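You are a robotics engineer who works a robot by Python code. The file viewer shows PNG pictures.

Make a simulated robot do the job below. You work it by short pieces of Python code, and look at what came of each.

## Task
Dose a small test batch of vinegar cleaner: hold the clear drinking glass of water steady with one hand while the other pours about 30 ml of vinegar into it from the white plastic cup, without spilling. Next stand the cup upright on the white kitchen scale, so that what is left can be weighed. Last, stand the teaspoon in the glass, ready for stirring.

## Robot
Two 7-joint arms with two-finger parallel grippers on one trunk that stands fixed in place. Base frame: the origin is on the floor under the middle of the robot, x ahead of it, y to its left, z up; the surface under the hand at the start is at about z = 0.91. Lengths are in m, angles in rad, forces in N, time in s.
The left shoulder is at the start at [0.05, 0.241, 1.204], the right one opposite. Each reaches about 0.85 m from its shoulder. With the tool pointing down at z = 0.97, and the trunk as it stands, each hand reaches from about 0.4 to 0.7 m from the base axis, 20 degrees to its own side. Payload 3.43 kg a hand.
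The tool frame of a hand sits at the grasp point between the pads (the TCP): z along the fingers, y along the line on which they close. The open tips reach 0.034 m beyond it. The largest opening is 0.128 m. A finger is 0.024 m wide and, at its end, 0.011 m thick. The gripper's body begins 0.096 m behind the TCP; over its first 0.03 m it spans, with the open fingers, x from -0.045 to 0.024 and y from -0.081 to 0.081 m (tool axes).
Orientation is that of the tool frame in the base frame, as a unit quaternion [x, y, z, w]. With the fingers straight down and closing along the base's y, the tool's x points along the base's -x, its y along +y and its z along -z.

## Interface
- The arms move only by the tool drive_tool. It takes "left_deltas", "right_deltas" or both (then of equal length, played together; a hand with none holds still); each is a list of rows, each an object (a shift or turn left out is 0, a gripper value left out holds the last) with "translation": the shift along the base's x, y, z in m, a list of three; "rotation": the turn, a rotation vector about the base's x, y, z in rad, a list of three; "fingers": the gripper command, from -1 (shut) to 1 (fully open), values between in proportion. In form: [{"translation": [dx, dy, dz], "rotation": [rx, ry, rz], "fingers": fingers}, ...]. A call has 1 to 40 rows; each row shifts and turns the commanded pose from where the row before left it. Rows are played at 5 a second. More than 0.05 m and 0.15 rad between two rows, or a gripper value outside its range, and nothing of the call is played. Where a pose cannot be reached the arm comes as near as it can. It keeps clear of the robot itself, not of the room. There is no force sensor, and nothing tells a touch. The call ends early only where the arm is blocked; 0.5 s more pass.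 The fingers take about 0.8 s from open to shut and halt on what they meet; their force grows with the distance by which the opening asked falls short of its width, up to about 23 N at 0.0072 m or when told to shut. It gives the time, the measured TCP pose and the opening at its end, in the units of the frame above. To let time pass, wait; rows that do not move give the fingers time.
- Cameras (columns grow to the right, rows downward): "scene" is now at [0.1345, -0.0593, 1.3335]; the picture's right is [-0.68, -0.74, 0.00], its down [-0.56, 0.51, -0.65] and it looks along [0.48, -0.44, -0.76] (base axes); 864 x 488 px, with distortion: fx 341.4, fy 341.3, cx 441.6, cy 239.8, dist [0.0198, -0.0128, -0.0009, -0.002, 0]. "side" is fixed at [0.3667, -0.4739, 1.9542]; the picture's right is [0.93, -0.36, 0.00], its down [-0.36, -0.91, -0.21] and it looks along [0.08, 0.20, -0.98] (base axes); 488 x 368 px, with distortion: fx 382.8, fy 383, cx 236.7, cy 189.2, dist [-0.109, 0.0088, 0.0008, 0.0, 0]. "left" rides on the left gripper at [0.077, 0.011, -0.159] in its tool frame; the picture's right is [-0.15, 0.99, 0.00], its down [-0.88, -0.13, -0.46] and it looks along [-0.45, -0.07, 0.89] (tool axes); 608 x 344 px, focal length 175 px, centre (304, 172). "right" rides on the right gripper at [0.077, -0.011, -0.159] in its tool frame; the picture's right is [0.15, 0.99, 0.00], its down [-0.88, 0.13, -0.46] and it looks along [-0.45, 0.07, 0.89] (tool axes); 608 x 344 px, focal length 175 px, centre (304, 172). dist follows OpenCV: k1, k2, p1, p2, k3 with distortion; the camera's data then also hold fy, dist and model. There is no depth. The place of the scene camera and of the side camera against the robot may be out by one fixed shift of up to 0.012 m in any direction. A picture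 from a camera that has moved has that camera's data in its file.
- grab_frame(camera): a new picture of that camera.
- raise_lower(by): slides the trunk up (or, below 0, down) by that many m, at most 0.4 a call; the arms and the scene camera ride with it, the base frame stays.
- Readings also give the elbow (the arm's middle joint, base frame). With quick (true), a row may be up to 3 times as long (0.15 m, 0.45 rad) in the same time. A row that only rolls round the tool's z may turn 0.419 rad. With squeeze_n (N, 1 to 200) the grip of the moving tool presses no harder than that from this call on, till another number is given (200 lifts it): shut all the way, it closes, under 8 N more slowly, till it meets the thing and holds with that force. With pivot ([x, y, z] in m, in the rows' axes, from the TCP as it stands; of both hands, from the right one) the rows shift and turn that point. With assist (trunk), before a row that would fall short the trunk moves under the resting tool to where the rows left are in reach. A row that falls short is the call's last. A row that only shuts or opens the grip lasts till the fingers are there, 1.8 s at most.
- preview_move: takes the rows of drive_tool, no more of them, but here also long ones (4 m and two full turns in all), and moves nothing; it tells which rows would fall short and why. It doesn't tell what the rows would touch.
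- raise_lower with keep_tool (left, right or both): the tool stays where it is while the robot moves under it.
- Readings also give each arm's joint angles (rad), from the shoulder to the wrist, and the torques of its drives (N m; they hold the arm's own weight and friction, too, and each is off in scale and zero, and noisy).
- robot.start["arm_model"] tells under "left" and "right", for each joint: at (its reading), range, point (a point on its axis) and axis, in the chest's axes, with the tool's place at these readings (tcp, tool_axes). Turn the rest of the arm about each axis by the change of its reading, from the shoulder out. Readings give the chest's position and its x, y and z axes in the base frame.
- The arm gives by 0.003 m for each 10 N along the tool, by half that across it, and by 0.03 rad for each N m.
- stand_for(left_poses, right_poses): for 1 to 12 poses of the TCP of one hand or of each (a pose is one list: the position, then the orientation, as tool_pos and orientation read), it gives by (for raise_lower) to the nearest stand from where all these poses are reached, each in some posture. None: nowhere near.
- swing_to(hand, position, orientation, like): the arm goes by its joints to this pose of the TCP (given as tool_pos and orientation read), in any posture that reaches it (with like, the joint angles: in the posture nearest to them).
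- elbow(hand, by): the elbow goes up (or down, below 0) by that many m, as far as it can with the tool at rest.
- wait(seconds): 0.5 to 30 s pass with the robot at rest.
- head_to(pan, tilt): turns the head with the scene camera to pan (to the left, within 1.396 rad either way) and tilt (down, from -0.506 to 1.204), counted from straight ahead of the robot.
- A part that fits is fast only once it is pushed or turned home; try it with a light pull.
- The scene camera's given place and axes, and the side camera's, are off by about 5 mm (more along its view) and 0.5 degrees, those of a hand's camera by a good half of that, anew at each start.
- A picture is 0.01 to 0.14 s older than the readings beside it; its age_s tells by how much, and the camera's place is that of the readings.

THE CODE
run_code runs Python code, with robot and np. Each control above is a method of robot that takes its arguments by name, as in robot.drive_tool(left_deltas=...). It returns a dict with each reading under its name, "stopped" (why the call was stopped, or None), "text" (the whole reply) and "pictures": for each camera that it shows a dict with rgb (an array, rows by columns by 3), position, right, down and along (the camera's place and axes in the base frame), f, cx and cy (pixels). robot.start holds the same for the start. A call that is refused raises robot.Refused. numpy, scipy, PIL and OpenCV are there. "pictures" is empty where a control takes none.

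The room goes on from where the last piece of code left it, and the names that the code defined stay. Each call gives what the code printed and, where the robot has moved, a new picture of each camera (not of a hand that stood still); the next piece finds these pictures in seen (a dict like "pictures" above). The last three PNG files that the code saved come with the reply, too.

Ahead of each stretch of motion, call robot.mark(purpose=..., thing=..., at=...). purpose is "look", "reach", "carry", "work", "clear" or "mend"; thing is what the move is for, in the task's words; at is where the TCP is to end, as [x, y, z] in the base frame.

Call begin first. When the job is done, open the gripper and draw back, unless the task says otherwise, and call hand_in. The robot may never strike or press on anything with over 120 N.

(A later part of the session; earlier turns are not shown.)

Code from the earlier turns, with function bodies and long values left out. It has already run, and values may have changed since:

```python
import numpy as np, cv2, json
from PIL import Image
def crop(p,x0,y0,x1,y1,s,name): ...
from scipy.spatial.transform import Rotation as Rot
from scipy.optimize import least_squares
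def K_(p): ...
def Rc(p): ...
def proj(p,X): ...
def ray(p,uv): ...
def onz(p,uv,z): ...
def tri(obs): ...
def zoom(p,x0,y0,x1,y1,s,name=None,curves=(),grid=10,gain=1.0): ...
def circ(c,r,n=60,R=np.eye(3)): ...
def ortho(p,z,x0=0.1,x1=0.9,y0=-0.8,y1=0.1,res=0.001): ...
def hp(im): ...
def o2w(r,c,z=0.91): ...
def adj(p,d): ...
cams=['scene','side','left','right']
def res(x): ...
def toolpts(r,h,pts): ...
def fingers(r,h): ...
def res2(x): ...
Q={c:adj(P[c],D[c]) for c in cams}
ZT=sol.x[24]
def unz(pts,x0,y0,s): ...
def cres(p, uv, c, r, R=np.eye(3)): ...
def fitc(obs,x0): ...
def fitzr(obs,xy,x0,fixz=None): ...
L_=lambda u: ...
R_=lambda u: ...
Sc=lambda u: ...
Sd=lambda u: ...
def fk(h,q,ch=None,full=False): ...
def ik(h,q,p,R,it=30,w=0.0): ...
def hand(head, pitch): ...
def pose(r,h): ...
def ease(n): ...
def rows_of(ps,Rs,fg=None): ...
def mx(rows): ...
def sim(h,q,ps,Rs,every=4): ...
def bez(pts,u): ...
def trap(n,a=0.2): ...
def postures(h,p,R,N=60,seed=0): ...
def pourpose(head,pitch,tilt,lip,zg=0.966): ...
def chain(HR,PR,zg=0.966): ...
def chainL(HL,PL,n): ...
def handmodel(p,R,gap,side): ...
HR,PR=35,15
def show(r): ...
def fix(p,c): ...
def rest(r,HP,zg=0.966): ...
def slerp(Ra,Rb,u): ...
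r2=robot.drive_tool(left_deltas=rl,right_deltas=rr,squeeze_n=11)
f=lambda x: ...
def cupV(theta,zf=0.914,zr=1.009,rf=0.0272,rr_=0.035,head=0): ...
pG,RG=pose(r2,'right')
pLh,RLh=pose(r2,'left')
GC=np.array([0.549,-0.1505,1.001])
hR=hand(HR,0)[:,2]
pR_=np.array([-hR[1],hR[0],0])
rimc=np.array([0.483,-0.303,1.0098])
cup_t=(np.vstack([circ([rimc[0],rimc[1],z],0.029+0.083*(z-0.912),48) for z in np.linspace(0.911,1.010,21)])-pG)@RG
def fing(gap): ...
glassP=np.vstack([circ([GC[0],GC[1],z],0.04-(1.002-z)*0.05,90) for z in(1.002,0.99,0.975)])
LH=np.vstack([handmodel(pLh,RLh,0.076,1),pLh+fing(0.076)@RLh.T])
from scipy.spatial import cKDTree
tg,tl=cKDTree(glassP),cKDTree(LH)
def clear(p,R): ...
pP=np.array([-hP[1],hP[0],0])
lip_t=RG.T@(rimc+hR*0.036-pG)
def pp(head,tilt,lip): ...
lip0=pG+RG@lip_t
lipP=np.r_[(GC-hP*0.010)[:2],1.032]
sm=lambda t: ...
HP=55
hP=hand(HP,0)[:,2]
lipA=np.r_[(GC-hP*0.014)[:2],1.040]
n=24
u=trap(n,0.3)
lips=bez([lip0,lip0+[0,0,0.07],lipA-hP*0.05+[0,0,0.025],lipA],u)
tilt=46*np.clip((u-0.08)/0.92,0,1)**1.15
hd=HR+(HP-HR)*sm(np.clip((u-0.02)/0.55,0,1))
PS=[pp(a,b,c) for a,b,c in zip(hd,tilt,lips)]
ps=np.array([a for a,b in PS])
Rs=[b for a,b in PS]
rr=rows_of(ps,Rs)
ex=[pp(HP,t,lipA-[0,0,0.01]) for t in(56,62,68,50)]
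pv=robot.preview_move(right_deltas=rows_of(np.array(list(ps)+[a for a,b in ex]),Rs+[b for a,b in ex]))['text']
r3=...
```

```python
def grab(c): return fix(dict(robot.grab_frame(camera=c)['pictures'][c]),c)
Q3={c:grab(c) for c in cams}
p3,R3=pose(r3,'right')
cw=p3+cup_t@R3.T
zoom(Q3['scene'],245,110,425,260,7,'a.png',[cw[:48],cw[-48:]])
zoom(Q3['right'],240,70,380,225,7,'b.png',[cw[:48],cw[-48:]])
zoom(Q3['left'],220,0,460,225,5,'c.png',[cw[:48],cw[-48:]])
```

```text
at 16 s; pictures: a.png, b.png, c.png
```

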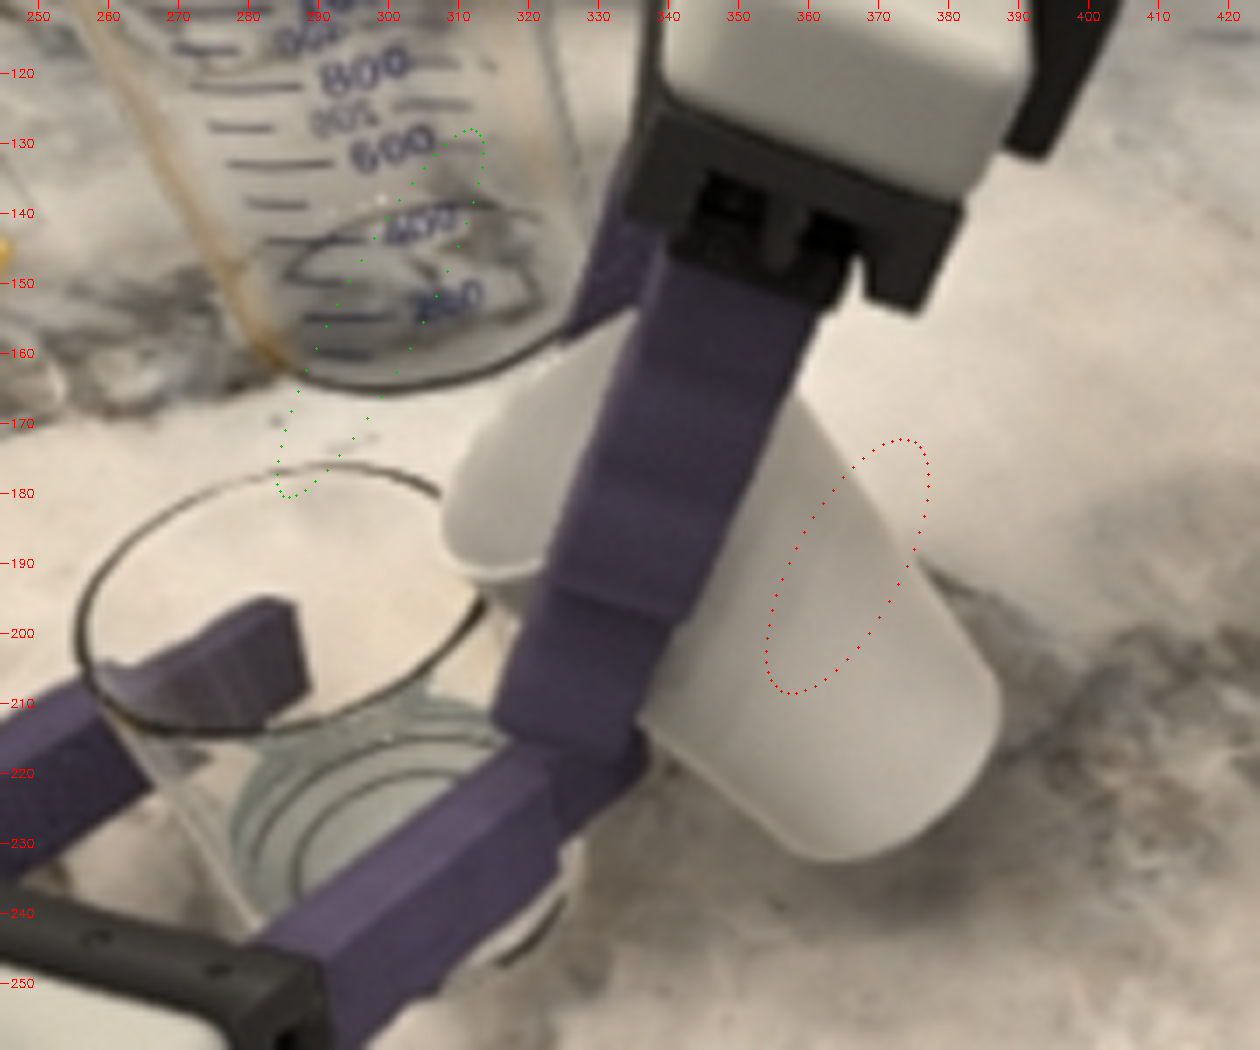

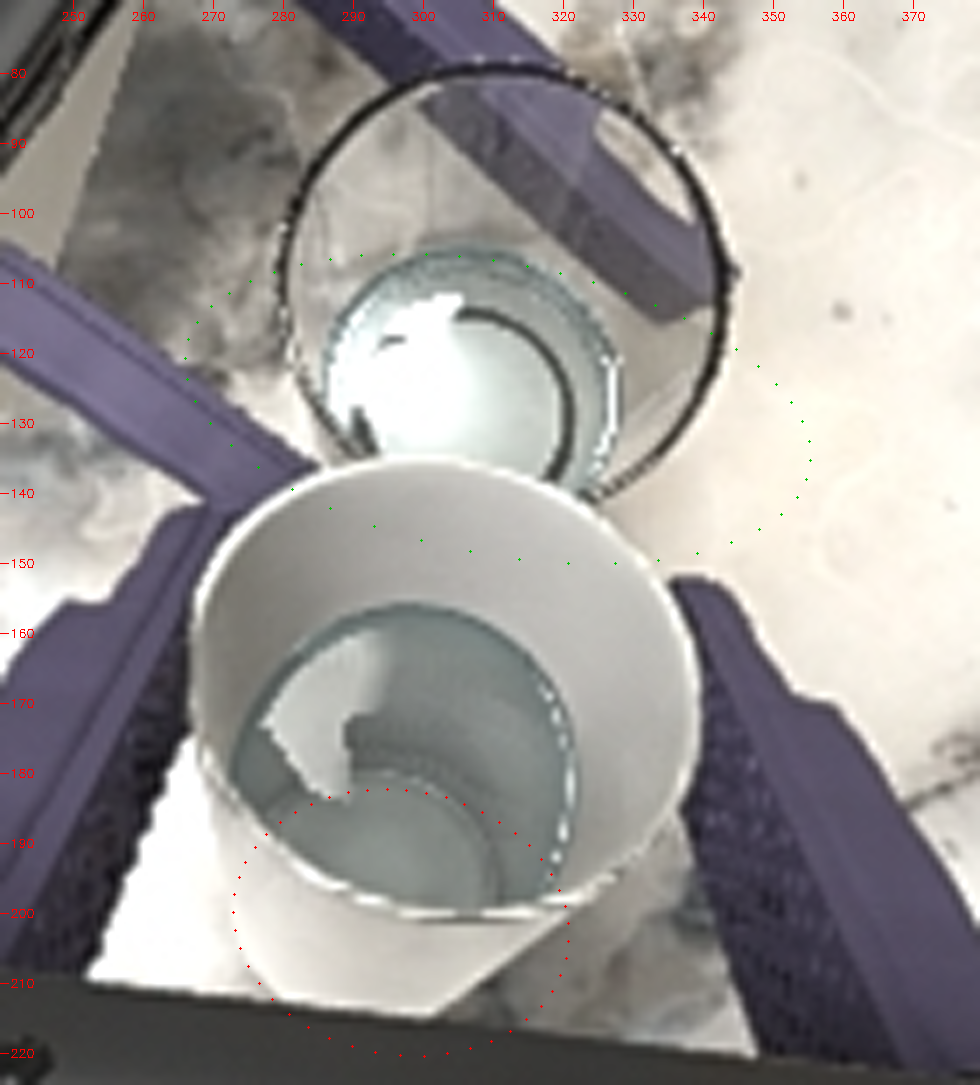

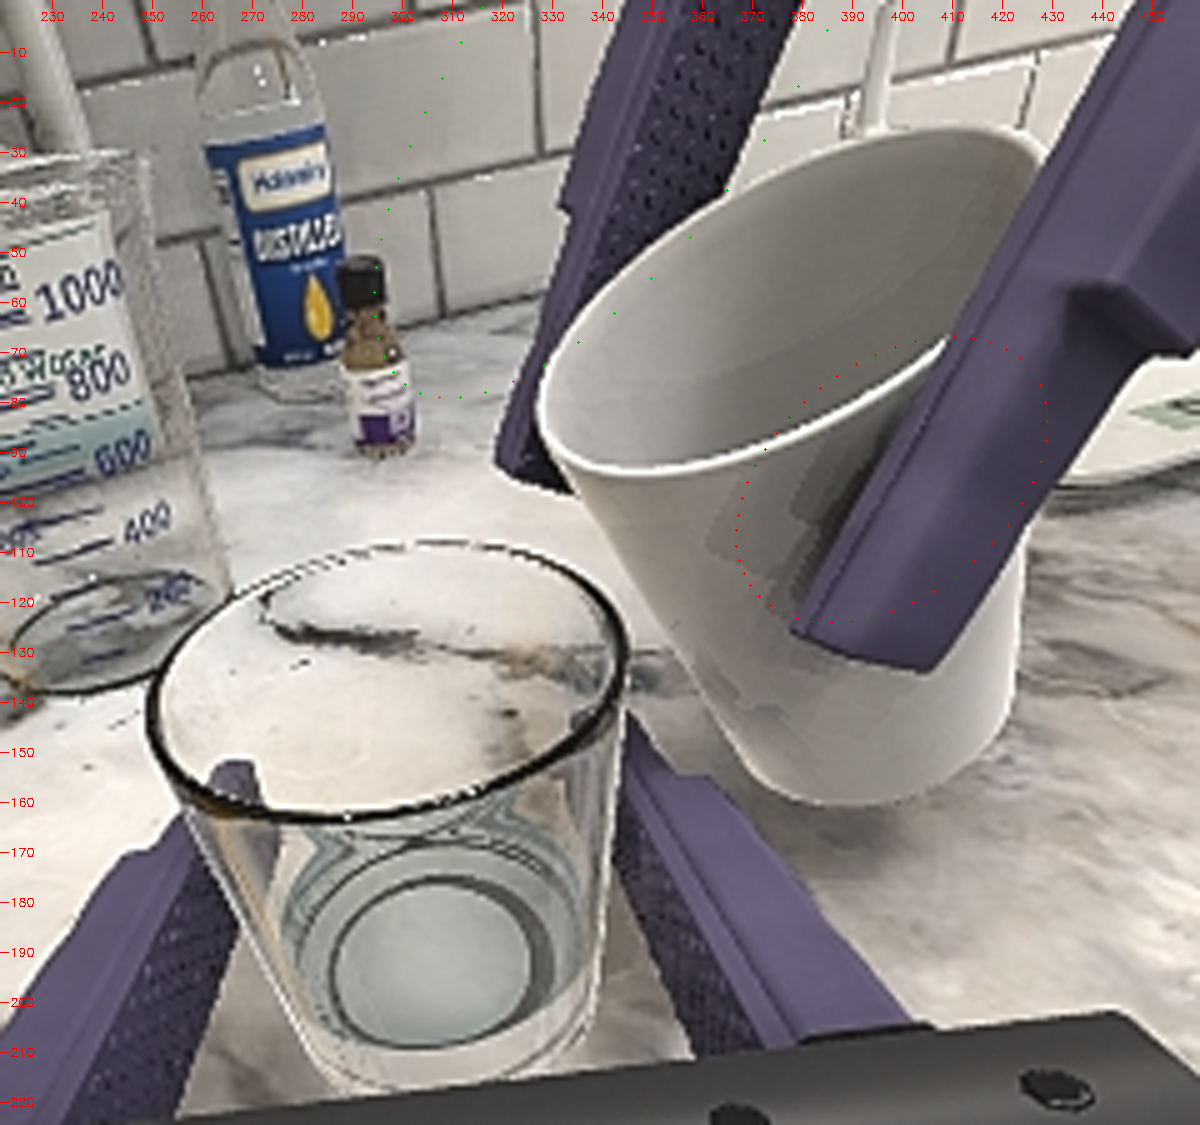

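```python
cl3=unz([(540,405),(560,350),(630,265),(720,198),(830,146),(950,127),(1020,138),(945,340),(860,397),(760,445),(650,472),(575,460)],220,0,5)
cr3=unz([(194,650),(215,560),(290,488),(420,456),(540,478),(640,555),(698,670),(690,780),(640,855),(560,903),(460,913),(340,890),(250,830),(205,750)],240,70,7)
cs3=unz([(440,520),(470,430),(545,360),(625,312),(455,562),(495,575),(535,568)],245,110,7)
def cupR(a,b): return Rot.from_rotvec([a,b,0]).as_matrix()
bs3=unz([(780,835),(830,861),(900,848),(965,795),(1001,715)],245,110,7)
bl3=unz([(770,782),(850,805),(930,790),(990,750),(1015,700)],220,0,5)
def f(x):
    R=cupR(x[3],x[4]);b=x[:3]-R[:,2]*0.098
    return np.r_[cres(Q3['left'],cl3,x[:3],0.036,R),cres(Q3['right'],cr3,x[:3],0.036,R),cres(Q3['scene'],cs3,x[:3],0.036,R),cres(Q3['scene'],bs3,b,0.029,R),cres(Q3['left'],bl3,b,0.029,R)]
s=least_squares(f,[0.505,-0.21,1.03,-0.3,0.2],x_scale=[.01,.01,.01,.1,.1],diff_step=1e-4);print(s.x,np.round(s.fun,1))
rim3=s.x[:3];Rc3=cupR(*s.x[3:]);ax3=Rc3[:,2]
print('tilt',np.degrees(np.arccos(ax3[2])),'toward',np.degrees(np.arctan2(ax3[1],ax3[0])),'base',rim3-ax3*0.099,'rim in tool',R3.T@(rim3-p3),'axis in tool',R3.T@ax3)
a=zoom(Q['scene'],330,150,470,270,5);b=zoom(Q3['scene'],330,150,470,270,5)
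Image.fromarray(np.hstack([a,b])).save('a.png')
Image.fromarray(Q3['left']['rgb']).resize((1520,860),Image.BICUBIC).save('b.png')
print(r3['text'])
```

```text
[ 0.50683131 -0.20740421  1.03799987 -0.31707944  0.30953961] [ 0.3  0.4 -0.3 -0.8 -0.8 -0.  -2.  -2.2 -1.5 -1.1 -0.8  0.2  2.   0.7
  0.2 -0.5 -1.8 -1.9 -2.4 -2.5 -2.1 -1.4 -0.  -0.3 -0.4  0.9 -0.7 -2.1
 -1.4 -1.  -0.9 -1.2 -1.1 -1.1 -0.3 -0.8 -0.3  0.8  0.2 -0.8 -1.7 -2.
 -1.2]
tilt 25.388828712544083 toward 45.68938143252994 base [ 0.47717994 -0.23777783  0.94856139] rim in tool [ 5.00590389e-03 -9.11528300e-05 -5.33342457e-03] axis in tool [ 0.81059937  0.07036301 -0.5813585 ]
time_s: 15.9
left_tool_pos: [0.5497, -0.1516, 0.9572]
left_orientation: [0.702, -0.401, 0.509, 0.295]
left_finger_gap: 0.0763
left_joint angles: [1.623, 0.161, -2.21, 1.532, -0.737, -0.401, -0.607]
left_joint torques: [13.57, -0.24, 5.04, -1.74, -0.17, -0.8, -0.24]
left_elbow: [0.36, 0.2725, 1.2032]
right_tool_pos: [0.5059, -0.2089, 1.0309]
right_orientation: [0.858, 0.448, 0.224, -0.117]
right_finger_gap: 0.0719
right_joint angles: [1.381, 1.044, -1.215, 1.862, -1.524, 1.278, -0.169]
right_joint torques: [10.54, 0.37, 7.98, 0.08, 0.23, -0.63, 0.0]
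right_elbow: [0.2209, -0.4988, 1.1739]
right joints allow a turn about the tool's z of: [3.142, -2.793]
trunk travel left (down, up): [-0.375, 0.026]
chest position: [0.0003, -0.0007, 1.1995]
chest axes: [[1.0, 0.0, -0.0001], [0.0, 1.0, 0.0], [0.0001, 0.0, 1.0]]
head pan, tilt: [-0.744, 0.862]
at 16 s; pictures: a.png, b.png
```

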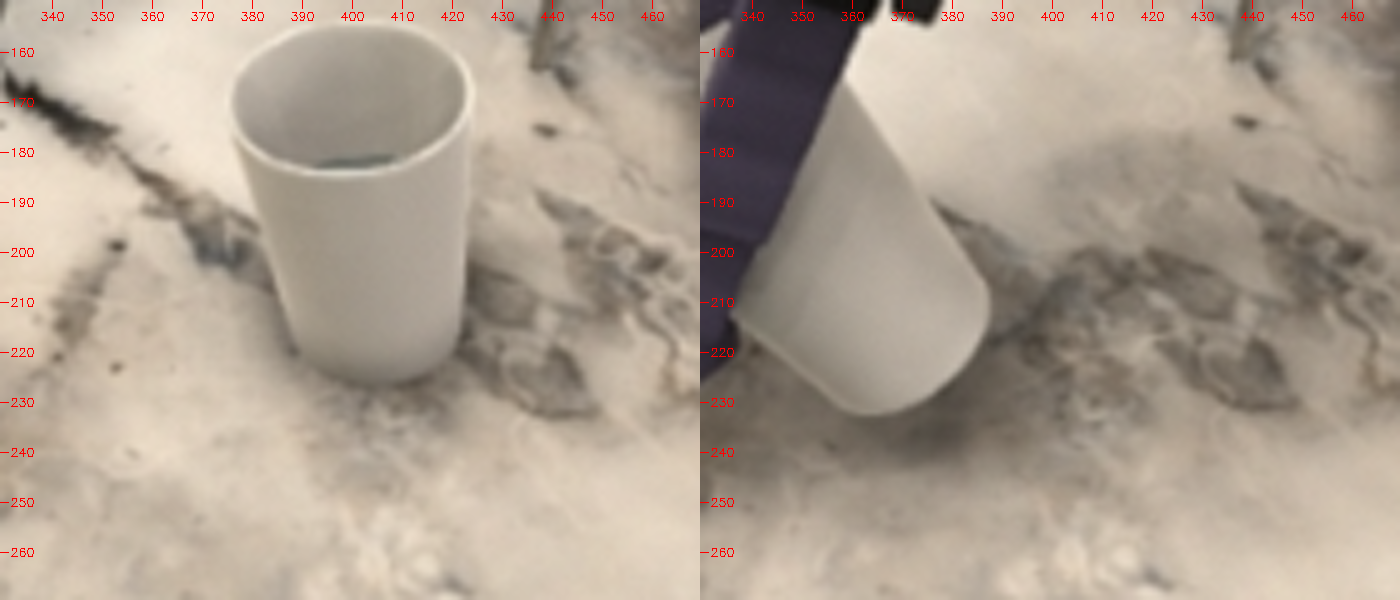

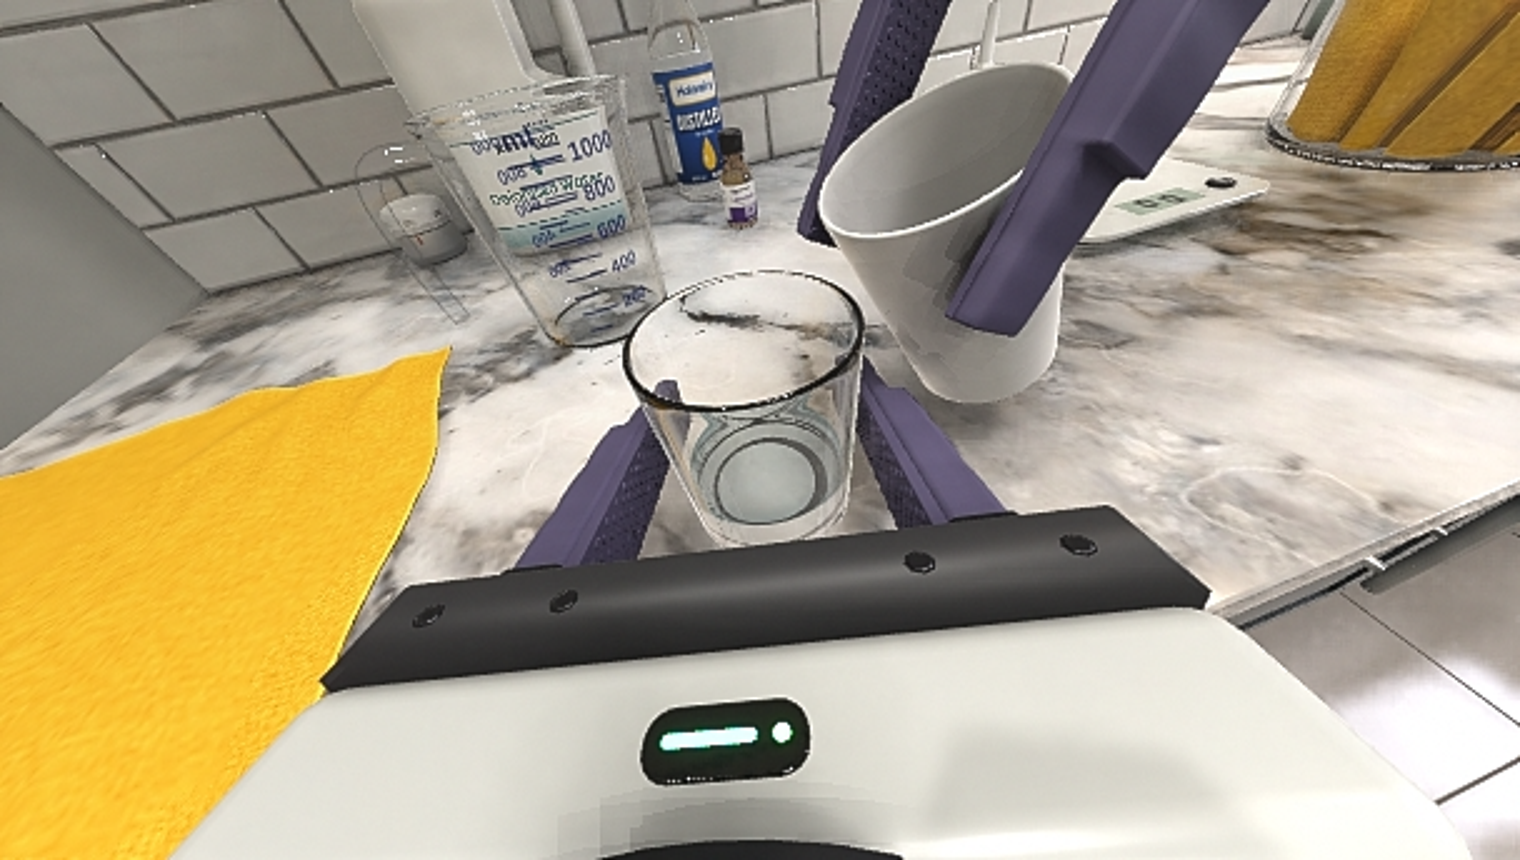

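```python
def f(x):
    R=cupR(x[3],x[4]);b=x[:3]-R[:,2]*0.098
    return np.r_[cres(Q3['left'],cl3,x[:3],x[5],R),cres(Q3['right'],cr3,x[:3],x[5]+0.0005,R),cres(Q3['scene'],cs3,x[:3],x[5],R),cres(Q3['scene'],bs3,b,x[6],R),cres(Q3['left'],bl3,b,x[6],R)]
s=least_squares(f,list(s.x[:5])+[0.036,0.029],x_scale=[.01,.01,.01,.1,.1,.01,.01],diff_step=1e-4);print(s.x,np.round(s.fun,1))
rim3=s.x[:3];Rc3=cupR(*s.x[3:5]);ax3=Rc3[:,2]
rim_t=R3.T@(rim3-p3)
Rup=Rc3.T@R3
rimT=np.array([0.478,-0.268,1.0095])
u=trap(12,0.35)
Rs=slerp(R3,Rup,np.clip(u/0.8,0,1))
rims=bez([rim3,rim3+[-0.012,-0.025,0.002],rimT+[0,0,0.025],rimT],u)
ps=np.array([c-R@rim_t for c,R in zip(rims,Rs)])
cup3_t=(np.vstack([circ(rim3-ax3*d,0.037-0.083*d,48,Rc3) for d in np.linspace(0.0995,0,21)])-p3)@R3
cup_t_old=cup_t;cup_t=cup3_t
for p,R in list(zip(ps,Rs))[::2]:print(np.round(p,3),clear(p,R))
rr=rows_of(ps,Rs);print(mx(rr))
pv=robot.preview_move(right_deltas=rr)['text'];print(pv)
if pv=='every row is in reach':
    robot.mark(purpose='mend',thing='white plastic cup',at=[float(v) for v in ps[-1]])
    r4=robot.drive_tool(right_deltas=rr);show(r4)
    Q4={c:grab(c) for c in cams};p4,R4=pose(r4,'right');cw=p4+cup3_t@R4.T
    a=zoom(Q4['scene'],320,130,440,260,6,None,[cw[:48],cw[-48:]]);b=zoom(Q4['left'],350,40,480,170,6,None,[cw[:48],cw[-48:]])
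    Image.fromarray(np.hstack([a,b])).save('a.png');zoom(Q4['right'],250,110,370,225,6,'b.png',[cw[:48],cw[-48:]])
```

```text
[ 0.50737221 -0.207701    1.03783242 -0.32944337  0.30508186  0.03654258
  0.03121653] [ 1.3  1.2  0.5  0.1  0.   0.5 -1.8 -1.7 -0.8 -0.3  0.1  1.3  2.4  1.1
  0.5 -0.  -0.9 -0.7 -0.8 -0.8 -0.5 -0.1  1.   0.5  0.3  1.5 -0.6 -1.9
 -1.  -0.4 -0.7 -0.9 -0.8 -0.5  0.1 -0.4  0.3  2.1  1.6 -0.1 -1.1 -1.3
  0.1]
[ 0.506 -0.209  1.031] [0.008 0.016 0.014 0.025 0.085]
[ 0.504 -0.212  1.031] [0.011 0.019 0.015 0.025 0.085]
[ 0.497 -0.228  1.031] [0.025 0.031 0.024 0.024 0.085]
[ 0.488 -0.247  1.027] [0.043 0.046 0.034 0.021 0.081]
[ 0.481 -0.261  1.017] [0.056 0.057 0.04  0.014 0.074]
[ 0.479 -0.267  1.006] [0.061 0.063 0.043 0.003 0.063]
[ 0.479 -0.267  1.002] [ 0.061  0.063  0.043 -0.     0.059]
(np.float64(0.0111), np.float64(0.072))
every row is in reach
t 18.6 stopped None chest [0.0003, -0.0008, 1.1995]
left [0.5496, -0.1515, 0.9572] [0.702, -0.401, 0.509, 0.295] gap 0.0763 q [1.623, 0.161, -2.21, 1.532, -0.737, -0.4, -0.607] elb [0.36, 0.2725, 1.2032]
right [0.4779, -0.2677, 1.0024] [0.784, 0.418, 0.421, -0.183] gap 0.0718 q [1.012, 1.489, -1.187, 2.012, -1.117, 0.59, -0.792] elb [0.0906, -0.5494, 1.1846]
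at 19 s; pictures: scene, right, side, a.png, b.png
```

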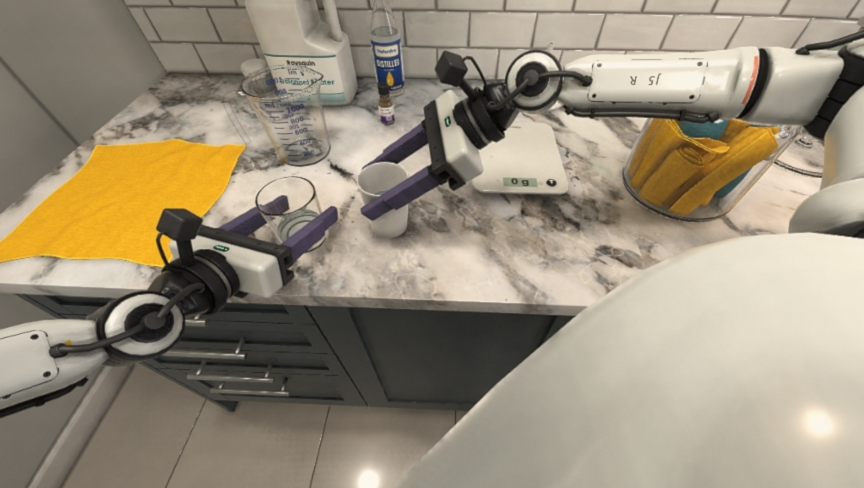

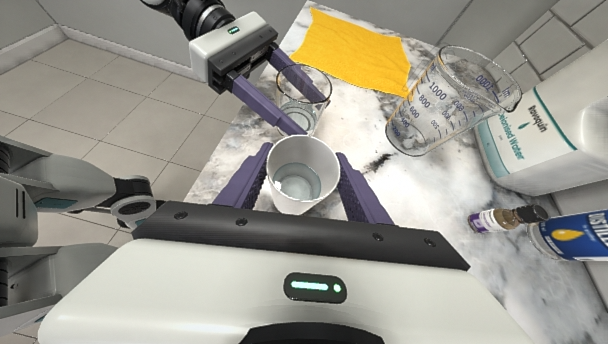

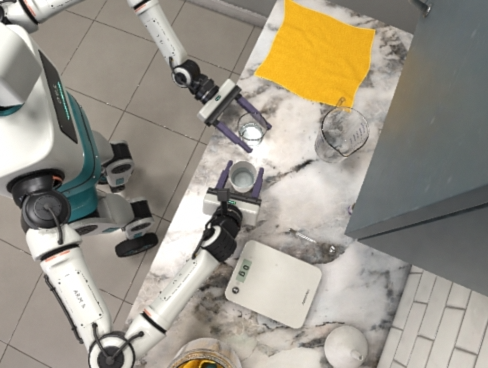

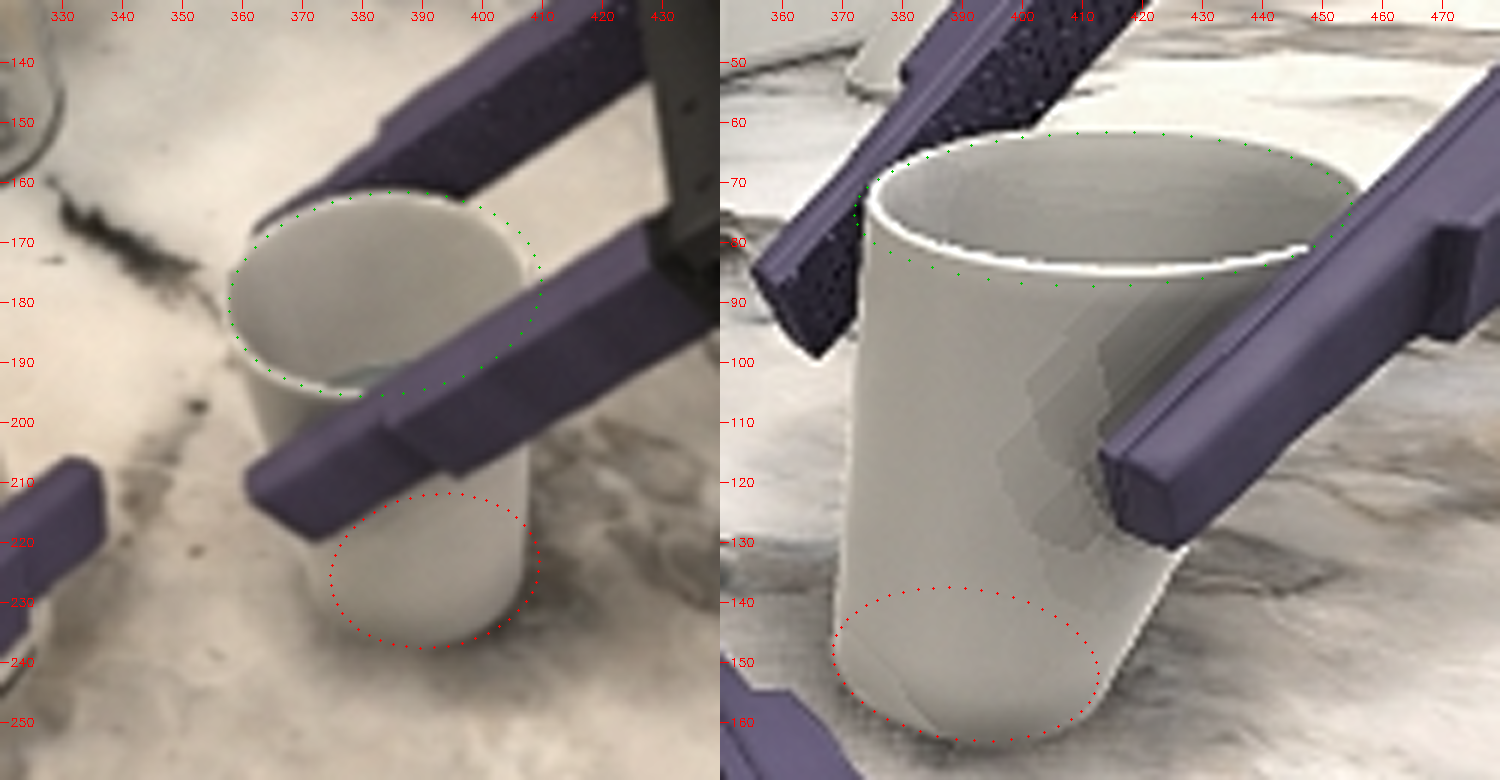

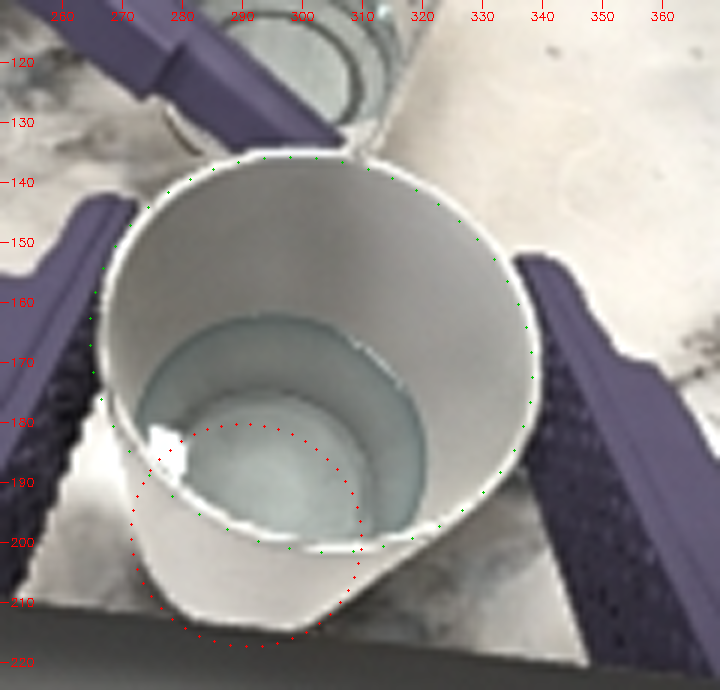

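```python
HR,PR,ZG=55,20,0.948
RR=hand(HR,PR);gR=np.array([0.478,-0.2685,ZG])
u=ease(7)
ps=bez([p4,gR],u);Rs=slerp(R4,RR,u)
rr=[{'fingers':0.5}]+rows_of(ps,Rs);print(mx(rr[1:]))
print(clear(ps[-1],Rs[-1]))
pv=robot.preview_move(right_deltas=rr)['text'];print(pv)
if pv=='every row is in reach':
    robot.mark(purpose='mend',thing='white plastic cup',at=[float(v) for v in gR])
    r5=robot.drive_tool(right_deltas=rr);show(r5)
    Q5={c:grab(c) for c in cams};cc=[circ([0.478,-0.2685,1.0098],0.036),circ([0.478,-0.2685,0.9125],0.0298)]
    a=zoom(Q5['scene'],320,130,440,260,6,None,cc);b=zoom(Q5['left'],350,40,480,170,6,None,cc)
    Image.fromarray(np.hstack([a,b])).save('a.png');zoom(Q5['right'],245,80,375,215,7,'b.png',cc)
```

```text
(np.float64(0.0116), np.float64(0.059))
[ 0.067  0.07   0.041 -0.059  0.014]
every row is in reach
t 21.0 stopped None chest [0.0002, -0.0007, 1.1995]
left [0.5496, -0.1514, 0.9572] [0.702, -0.401, 0.509, 0.295] gap 0.0763 q [1.623, 0.161, -2.21, 1.532, -0.737, -0.4, -0.607] elb [0.36, 0.2725, 1.2032]
right [0.4774, -0.2695, 0.949] [0.727, 0.378, 0.508, -0.266] gap 0.0959 q [0.658, 1.424, -1.133, 1.826, -0.218, 0.501, -1.803] elb [0.0959, -0.5459, 1.1552]
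at 21 s; pictures: scene, right, side, a.png, b.png
```

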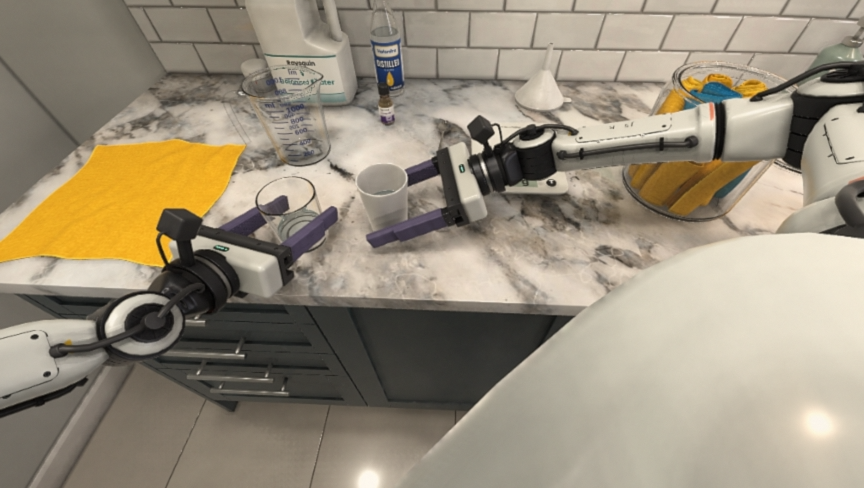

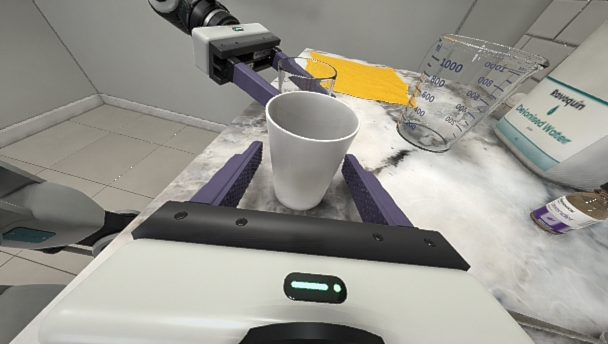

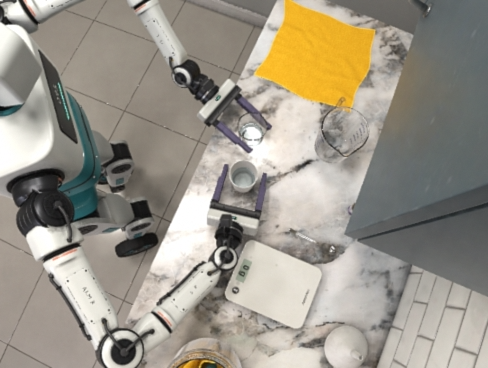

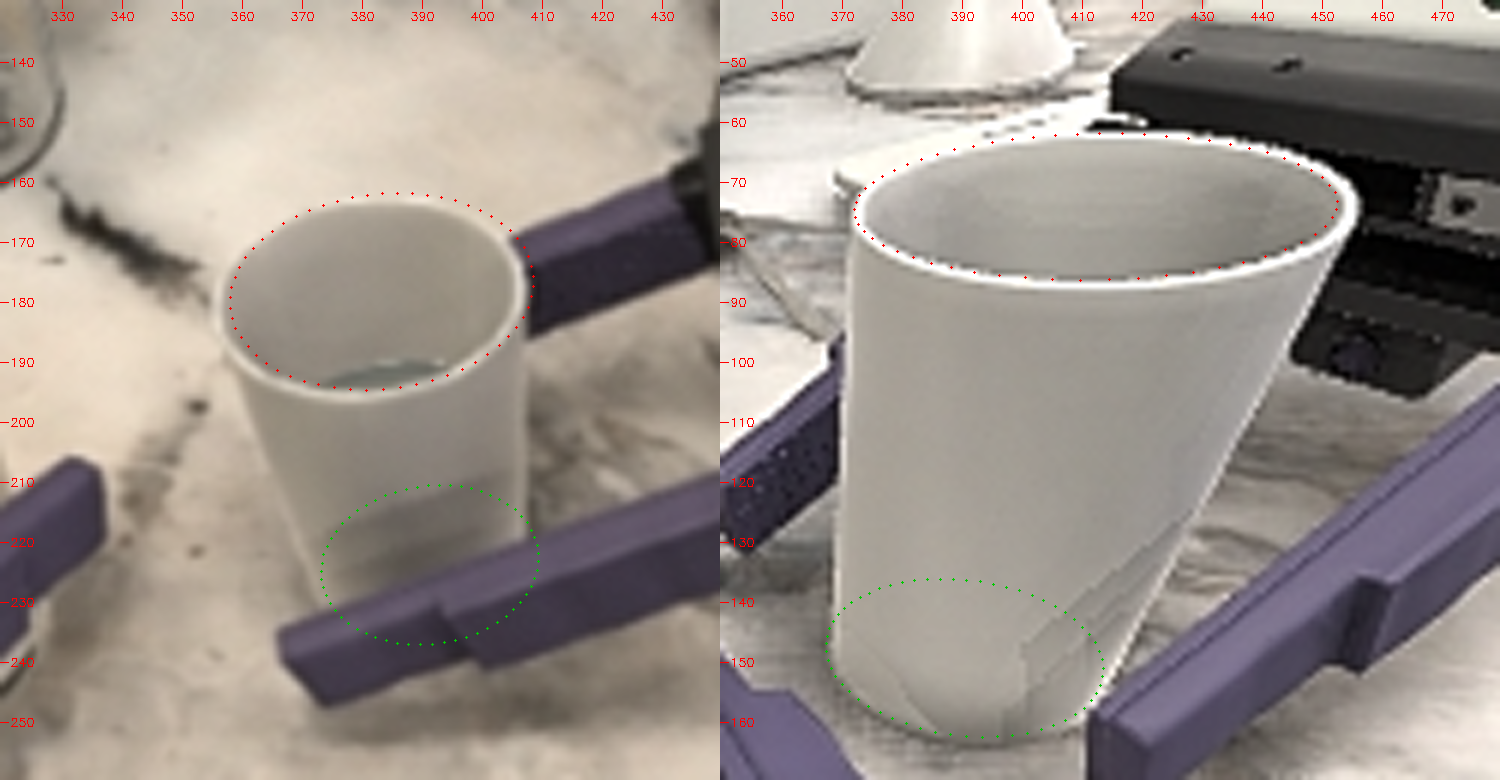

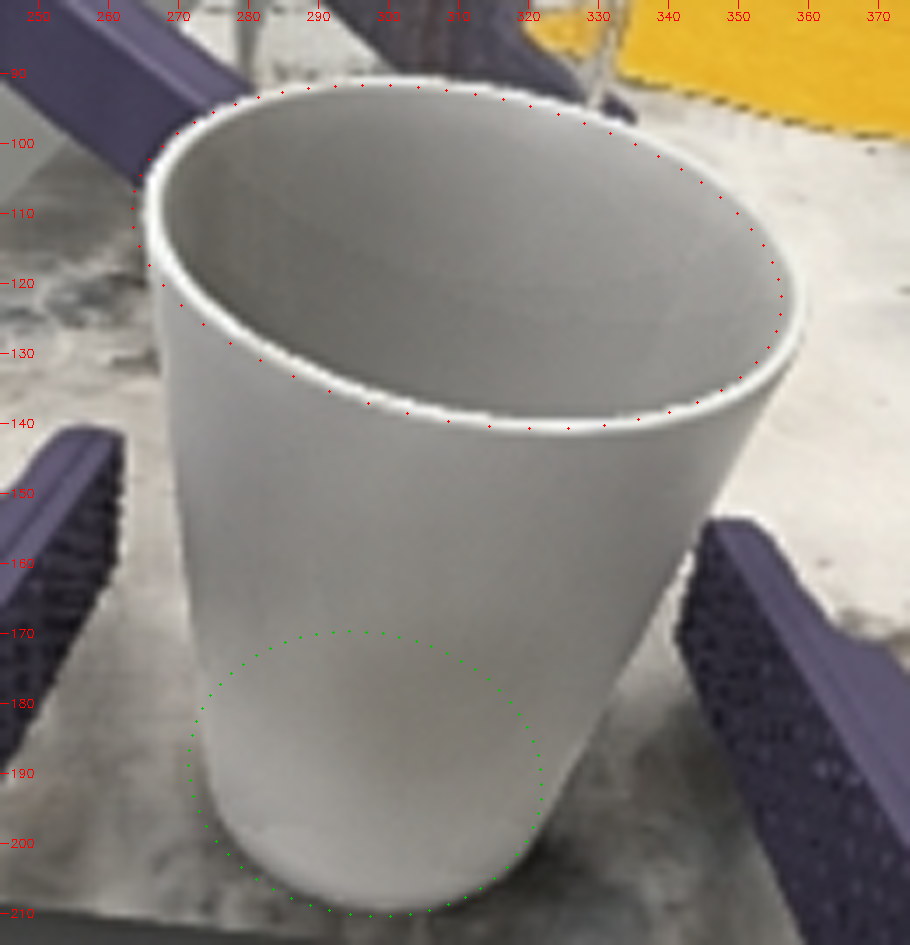

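```python
robot.mark(purpose='mend',thing='white plastic cup',at=[float(v) for v in gR])
r6=robot.drive_tool(right_deltas=[{'fingers':-1.0}],squeeze_n=18);show(r6)
Q6={c:grab(c) for c in cams}
a=zoom(Q6['scene'],320,130,440,260,6,None,cc);b=zoom(Q6['left'],350,40,480,170,6,None,cc)
Image.fromarray(np.hstack([a,b])).save('a.png');zoom(Q6['right'],245,80,375,215,7,'b.png',cc)
```

```text
t 22.3 stopped None chest [0.0002, -0.0007, 1.1995]
left [0.5496, -0.1514, 0.9572] [0.702, -0.401, 0.509, 0.295] gap 0.0763 q [1.623, 0.161, -2.21, 1.532, -0.737, -0.4, -0.607] elb [0.36, 0.2725, 1.2032]
right [0.477, -0.269, 0.949] [0.727, 0.377, 0.508, -0.266] gap 0.0645 q [0.656, 1.424, -1.131, 1.829, -0.215, 0.499, -1.806] elb [0.0959, -0.5459, 1.1552]
at 22 s; pictures: scene, right, side, a.png, b.png
```

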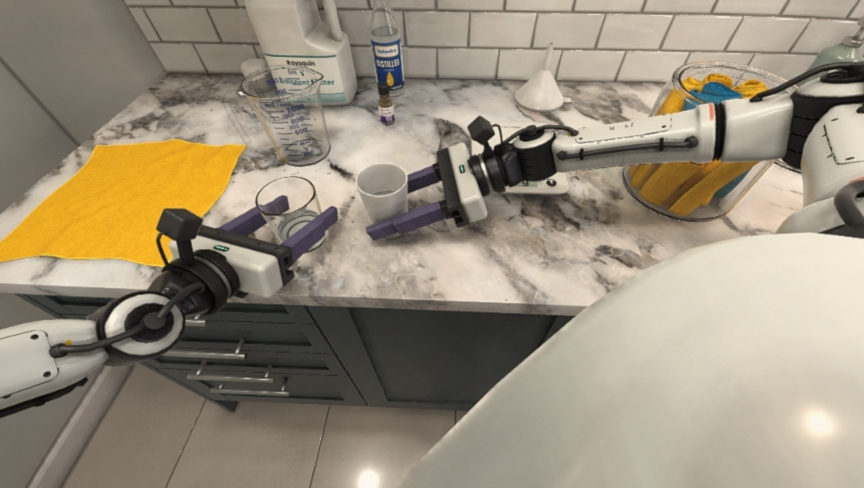

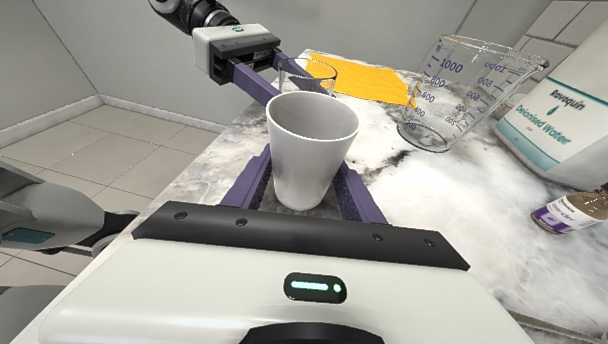

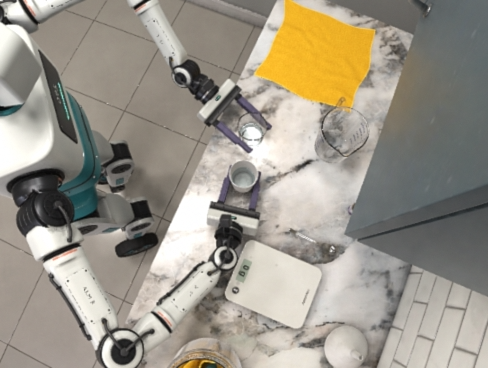

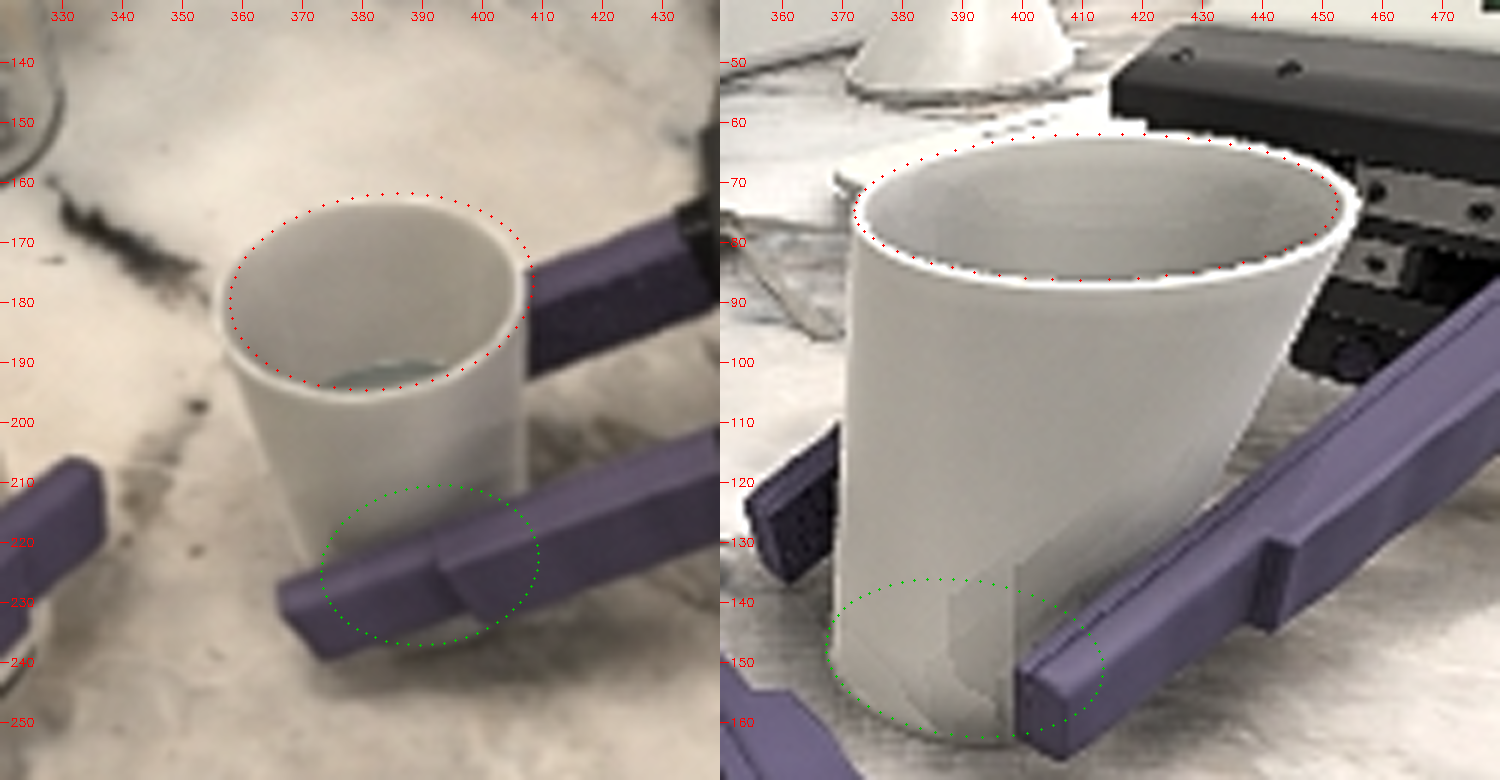

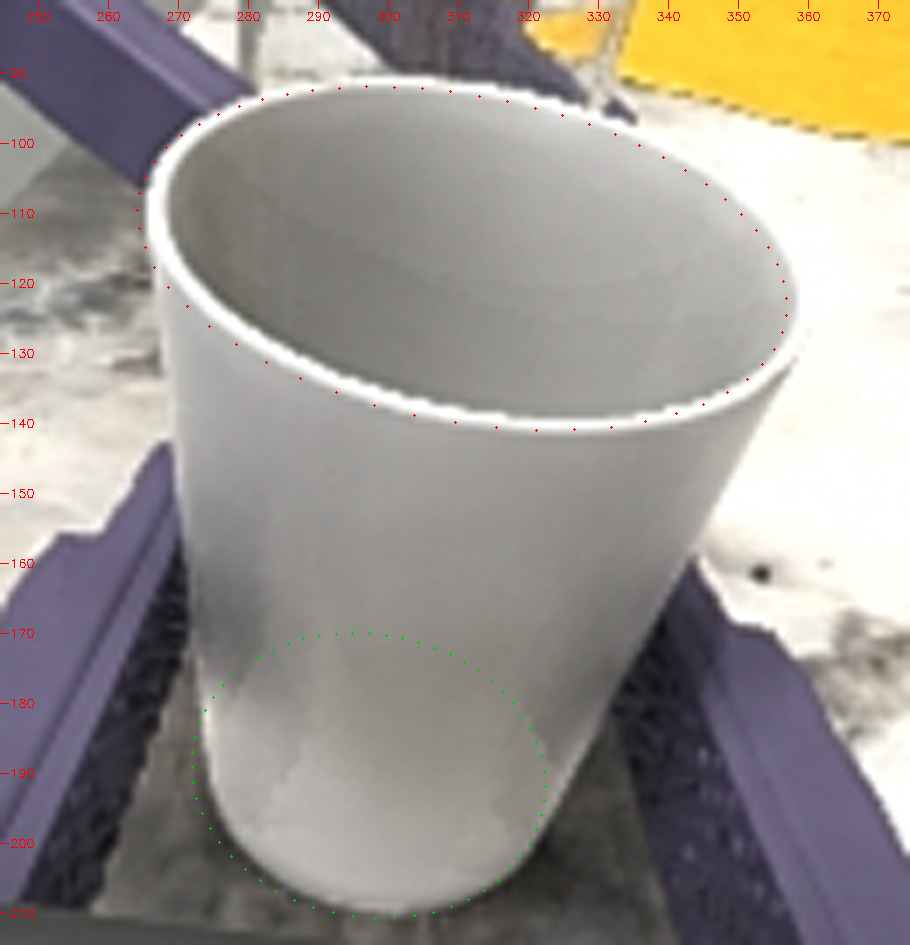

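```python
pG,RG=pose(r6,'right');hR=hand(HR,0)[:,2]
rimc=np.array([0.4775,-0.2685,1.010])
rim_t=RG.T@(rimc-pG);ax_t=RG.T@np.array([0,0,1.])
lip_t=RG.T@(rimc+hR*0.036-pG)
cup_t=(np.vstack([circ([rimc[0],rimc[1],z],0.029+0.083*(z-0.912),48) for z in np.linspace(0.911,1.010,21)])-pG)@RG
HP=55;hP=hand(HP,0)[:,2]
lip0=pG+RG@lip_t
lipA=np.r_[(GC-hP*0.014)[:2],1.040]
n=20;u=trap(n,0.3)
lips=bez([lip0,lip0+[0,0,0.06],lipA-hP*0.04+[0,0,0.025],lipA],u)
tilt=46*np.clip((u-0.08)/0.92,0,1)**1.05
PS=[pp(HP,b,c) for b,c in zip(tilt,lips)]
ps=np.array([a for a,b in PS]);Rs=[b for a,b in PS]
print(np.min([clear(p,R) for p,R in PS[4:]],0))
rr=rows_of(ps,Rs);print(mx(rr))
ex=[pp(HP,t,lipA-[0,0,0.01]) for t in(56,62,68,50)]
pv=robot.preview_move(right_deltas=rows_of(np.array(list(ps)+[a for a,b in ex]),Rs+[b for a,b in ex]))['text'];print(pv)
if pv=='every row is in reach':
    robot.mark(purpose='carry',thing='white plastic cup',at=[float(v) for v in ps[-1]])
    r7=robot.drive_tool(right_deltas=rr);show(r7)
    Q7={c:grab(c) for c in cams};p7,R7=pose(r7,'right');cw=p7+cup_t@R7.T
    zoom(Q7['scene'],245,110,425,260,6,'a.png',[cw[:48],cw[-48:]])
    zoom(Q7['right'],240,70,380,225,7,'b.png',[cw[:48],cw[-48:]])
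    zoom(Q7['left'],220,0,460,225,5,'c.png',[cw[:48],cw[-48:]])
```

```text
[0.012 0.027 0.023 0.015 0.029]
(np.float64(0.0103), np.float64(0.064))
every row is in reach
t 26.4 stopped None chest [0.0001, -0.001, 1.2076]
left [0.5499, -0.1517, 0.9572] [0.702, -0.401, 0.51, 0.296] gap 0.0763 q [1.6, 0.159, -2.206, 1.518, -0.756, -0.401, -0.606] elb [0.3568, 0.2747, 1.2059]
right [0.5016, -0.219, 1.0227] [0.867, 0.452, 0.185, -0.097] gap 0.0644 q [1.333, 1.005, -1.166, 1.838, -1.573, 1.384, -0.159] elb [0.226, -0.4929, 1.1707]
at 27 s; pictures: scene, right, side, a.png, b.png, c.png
```

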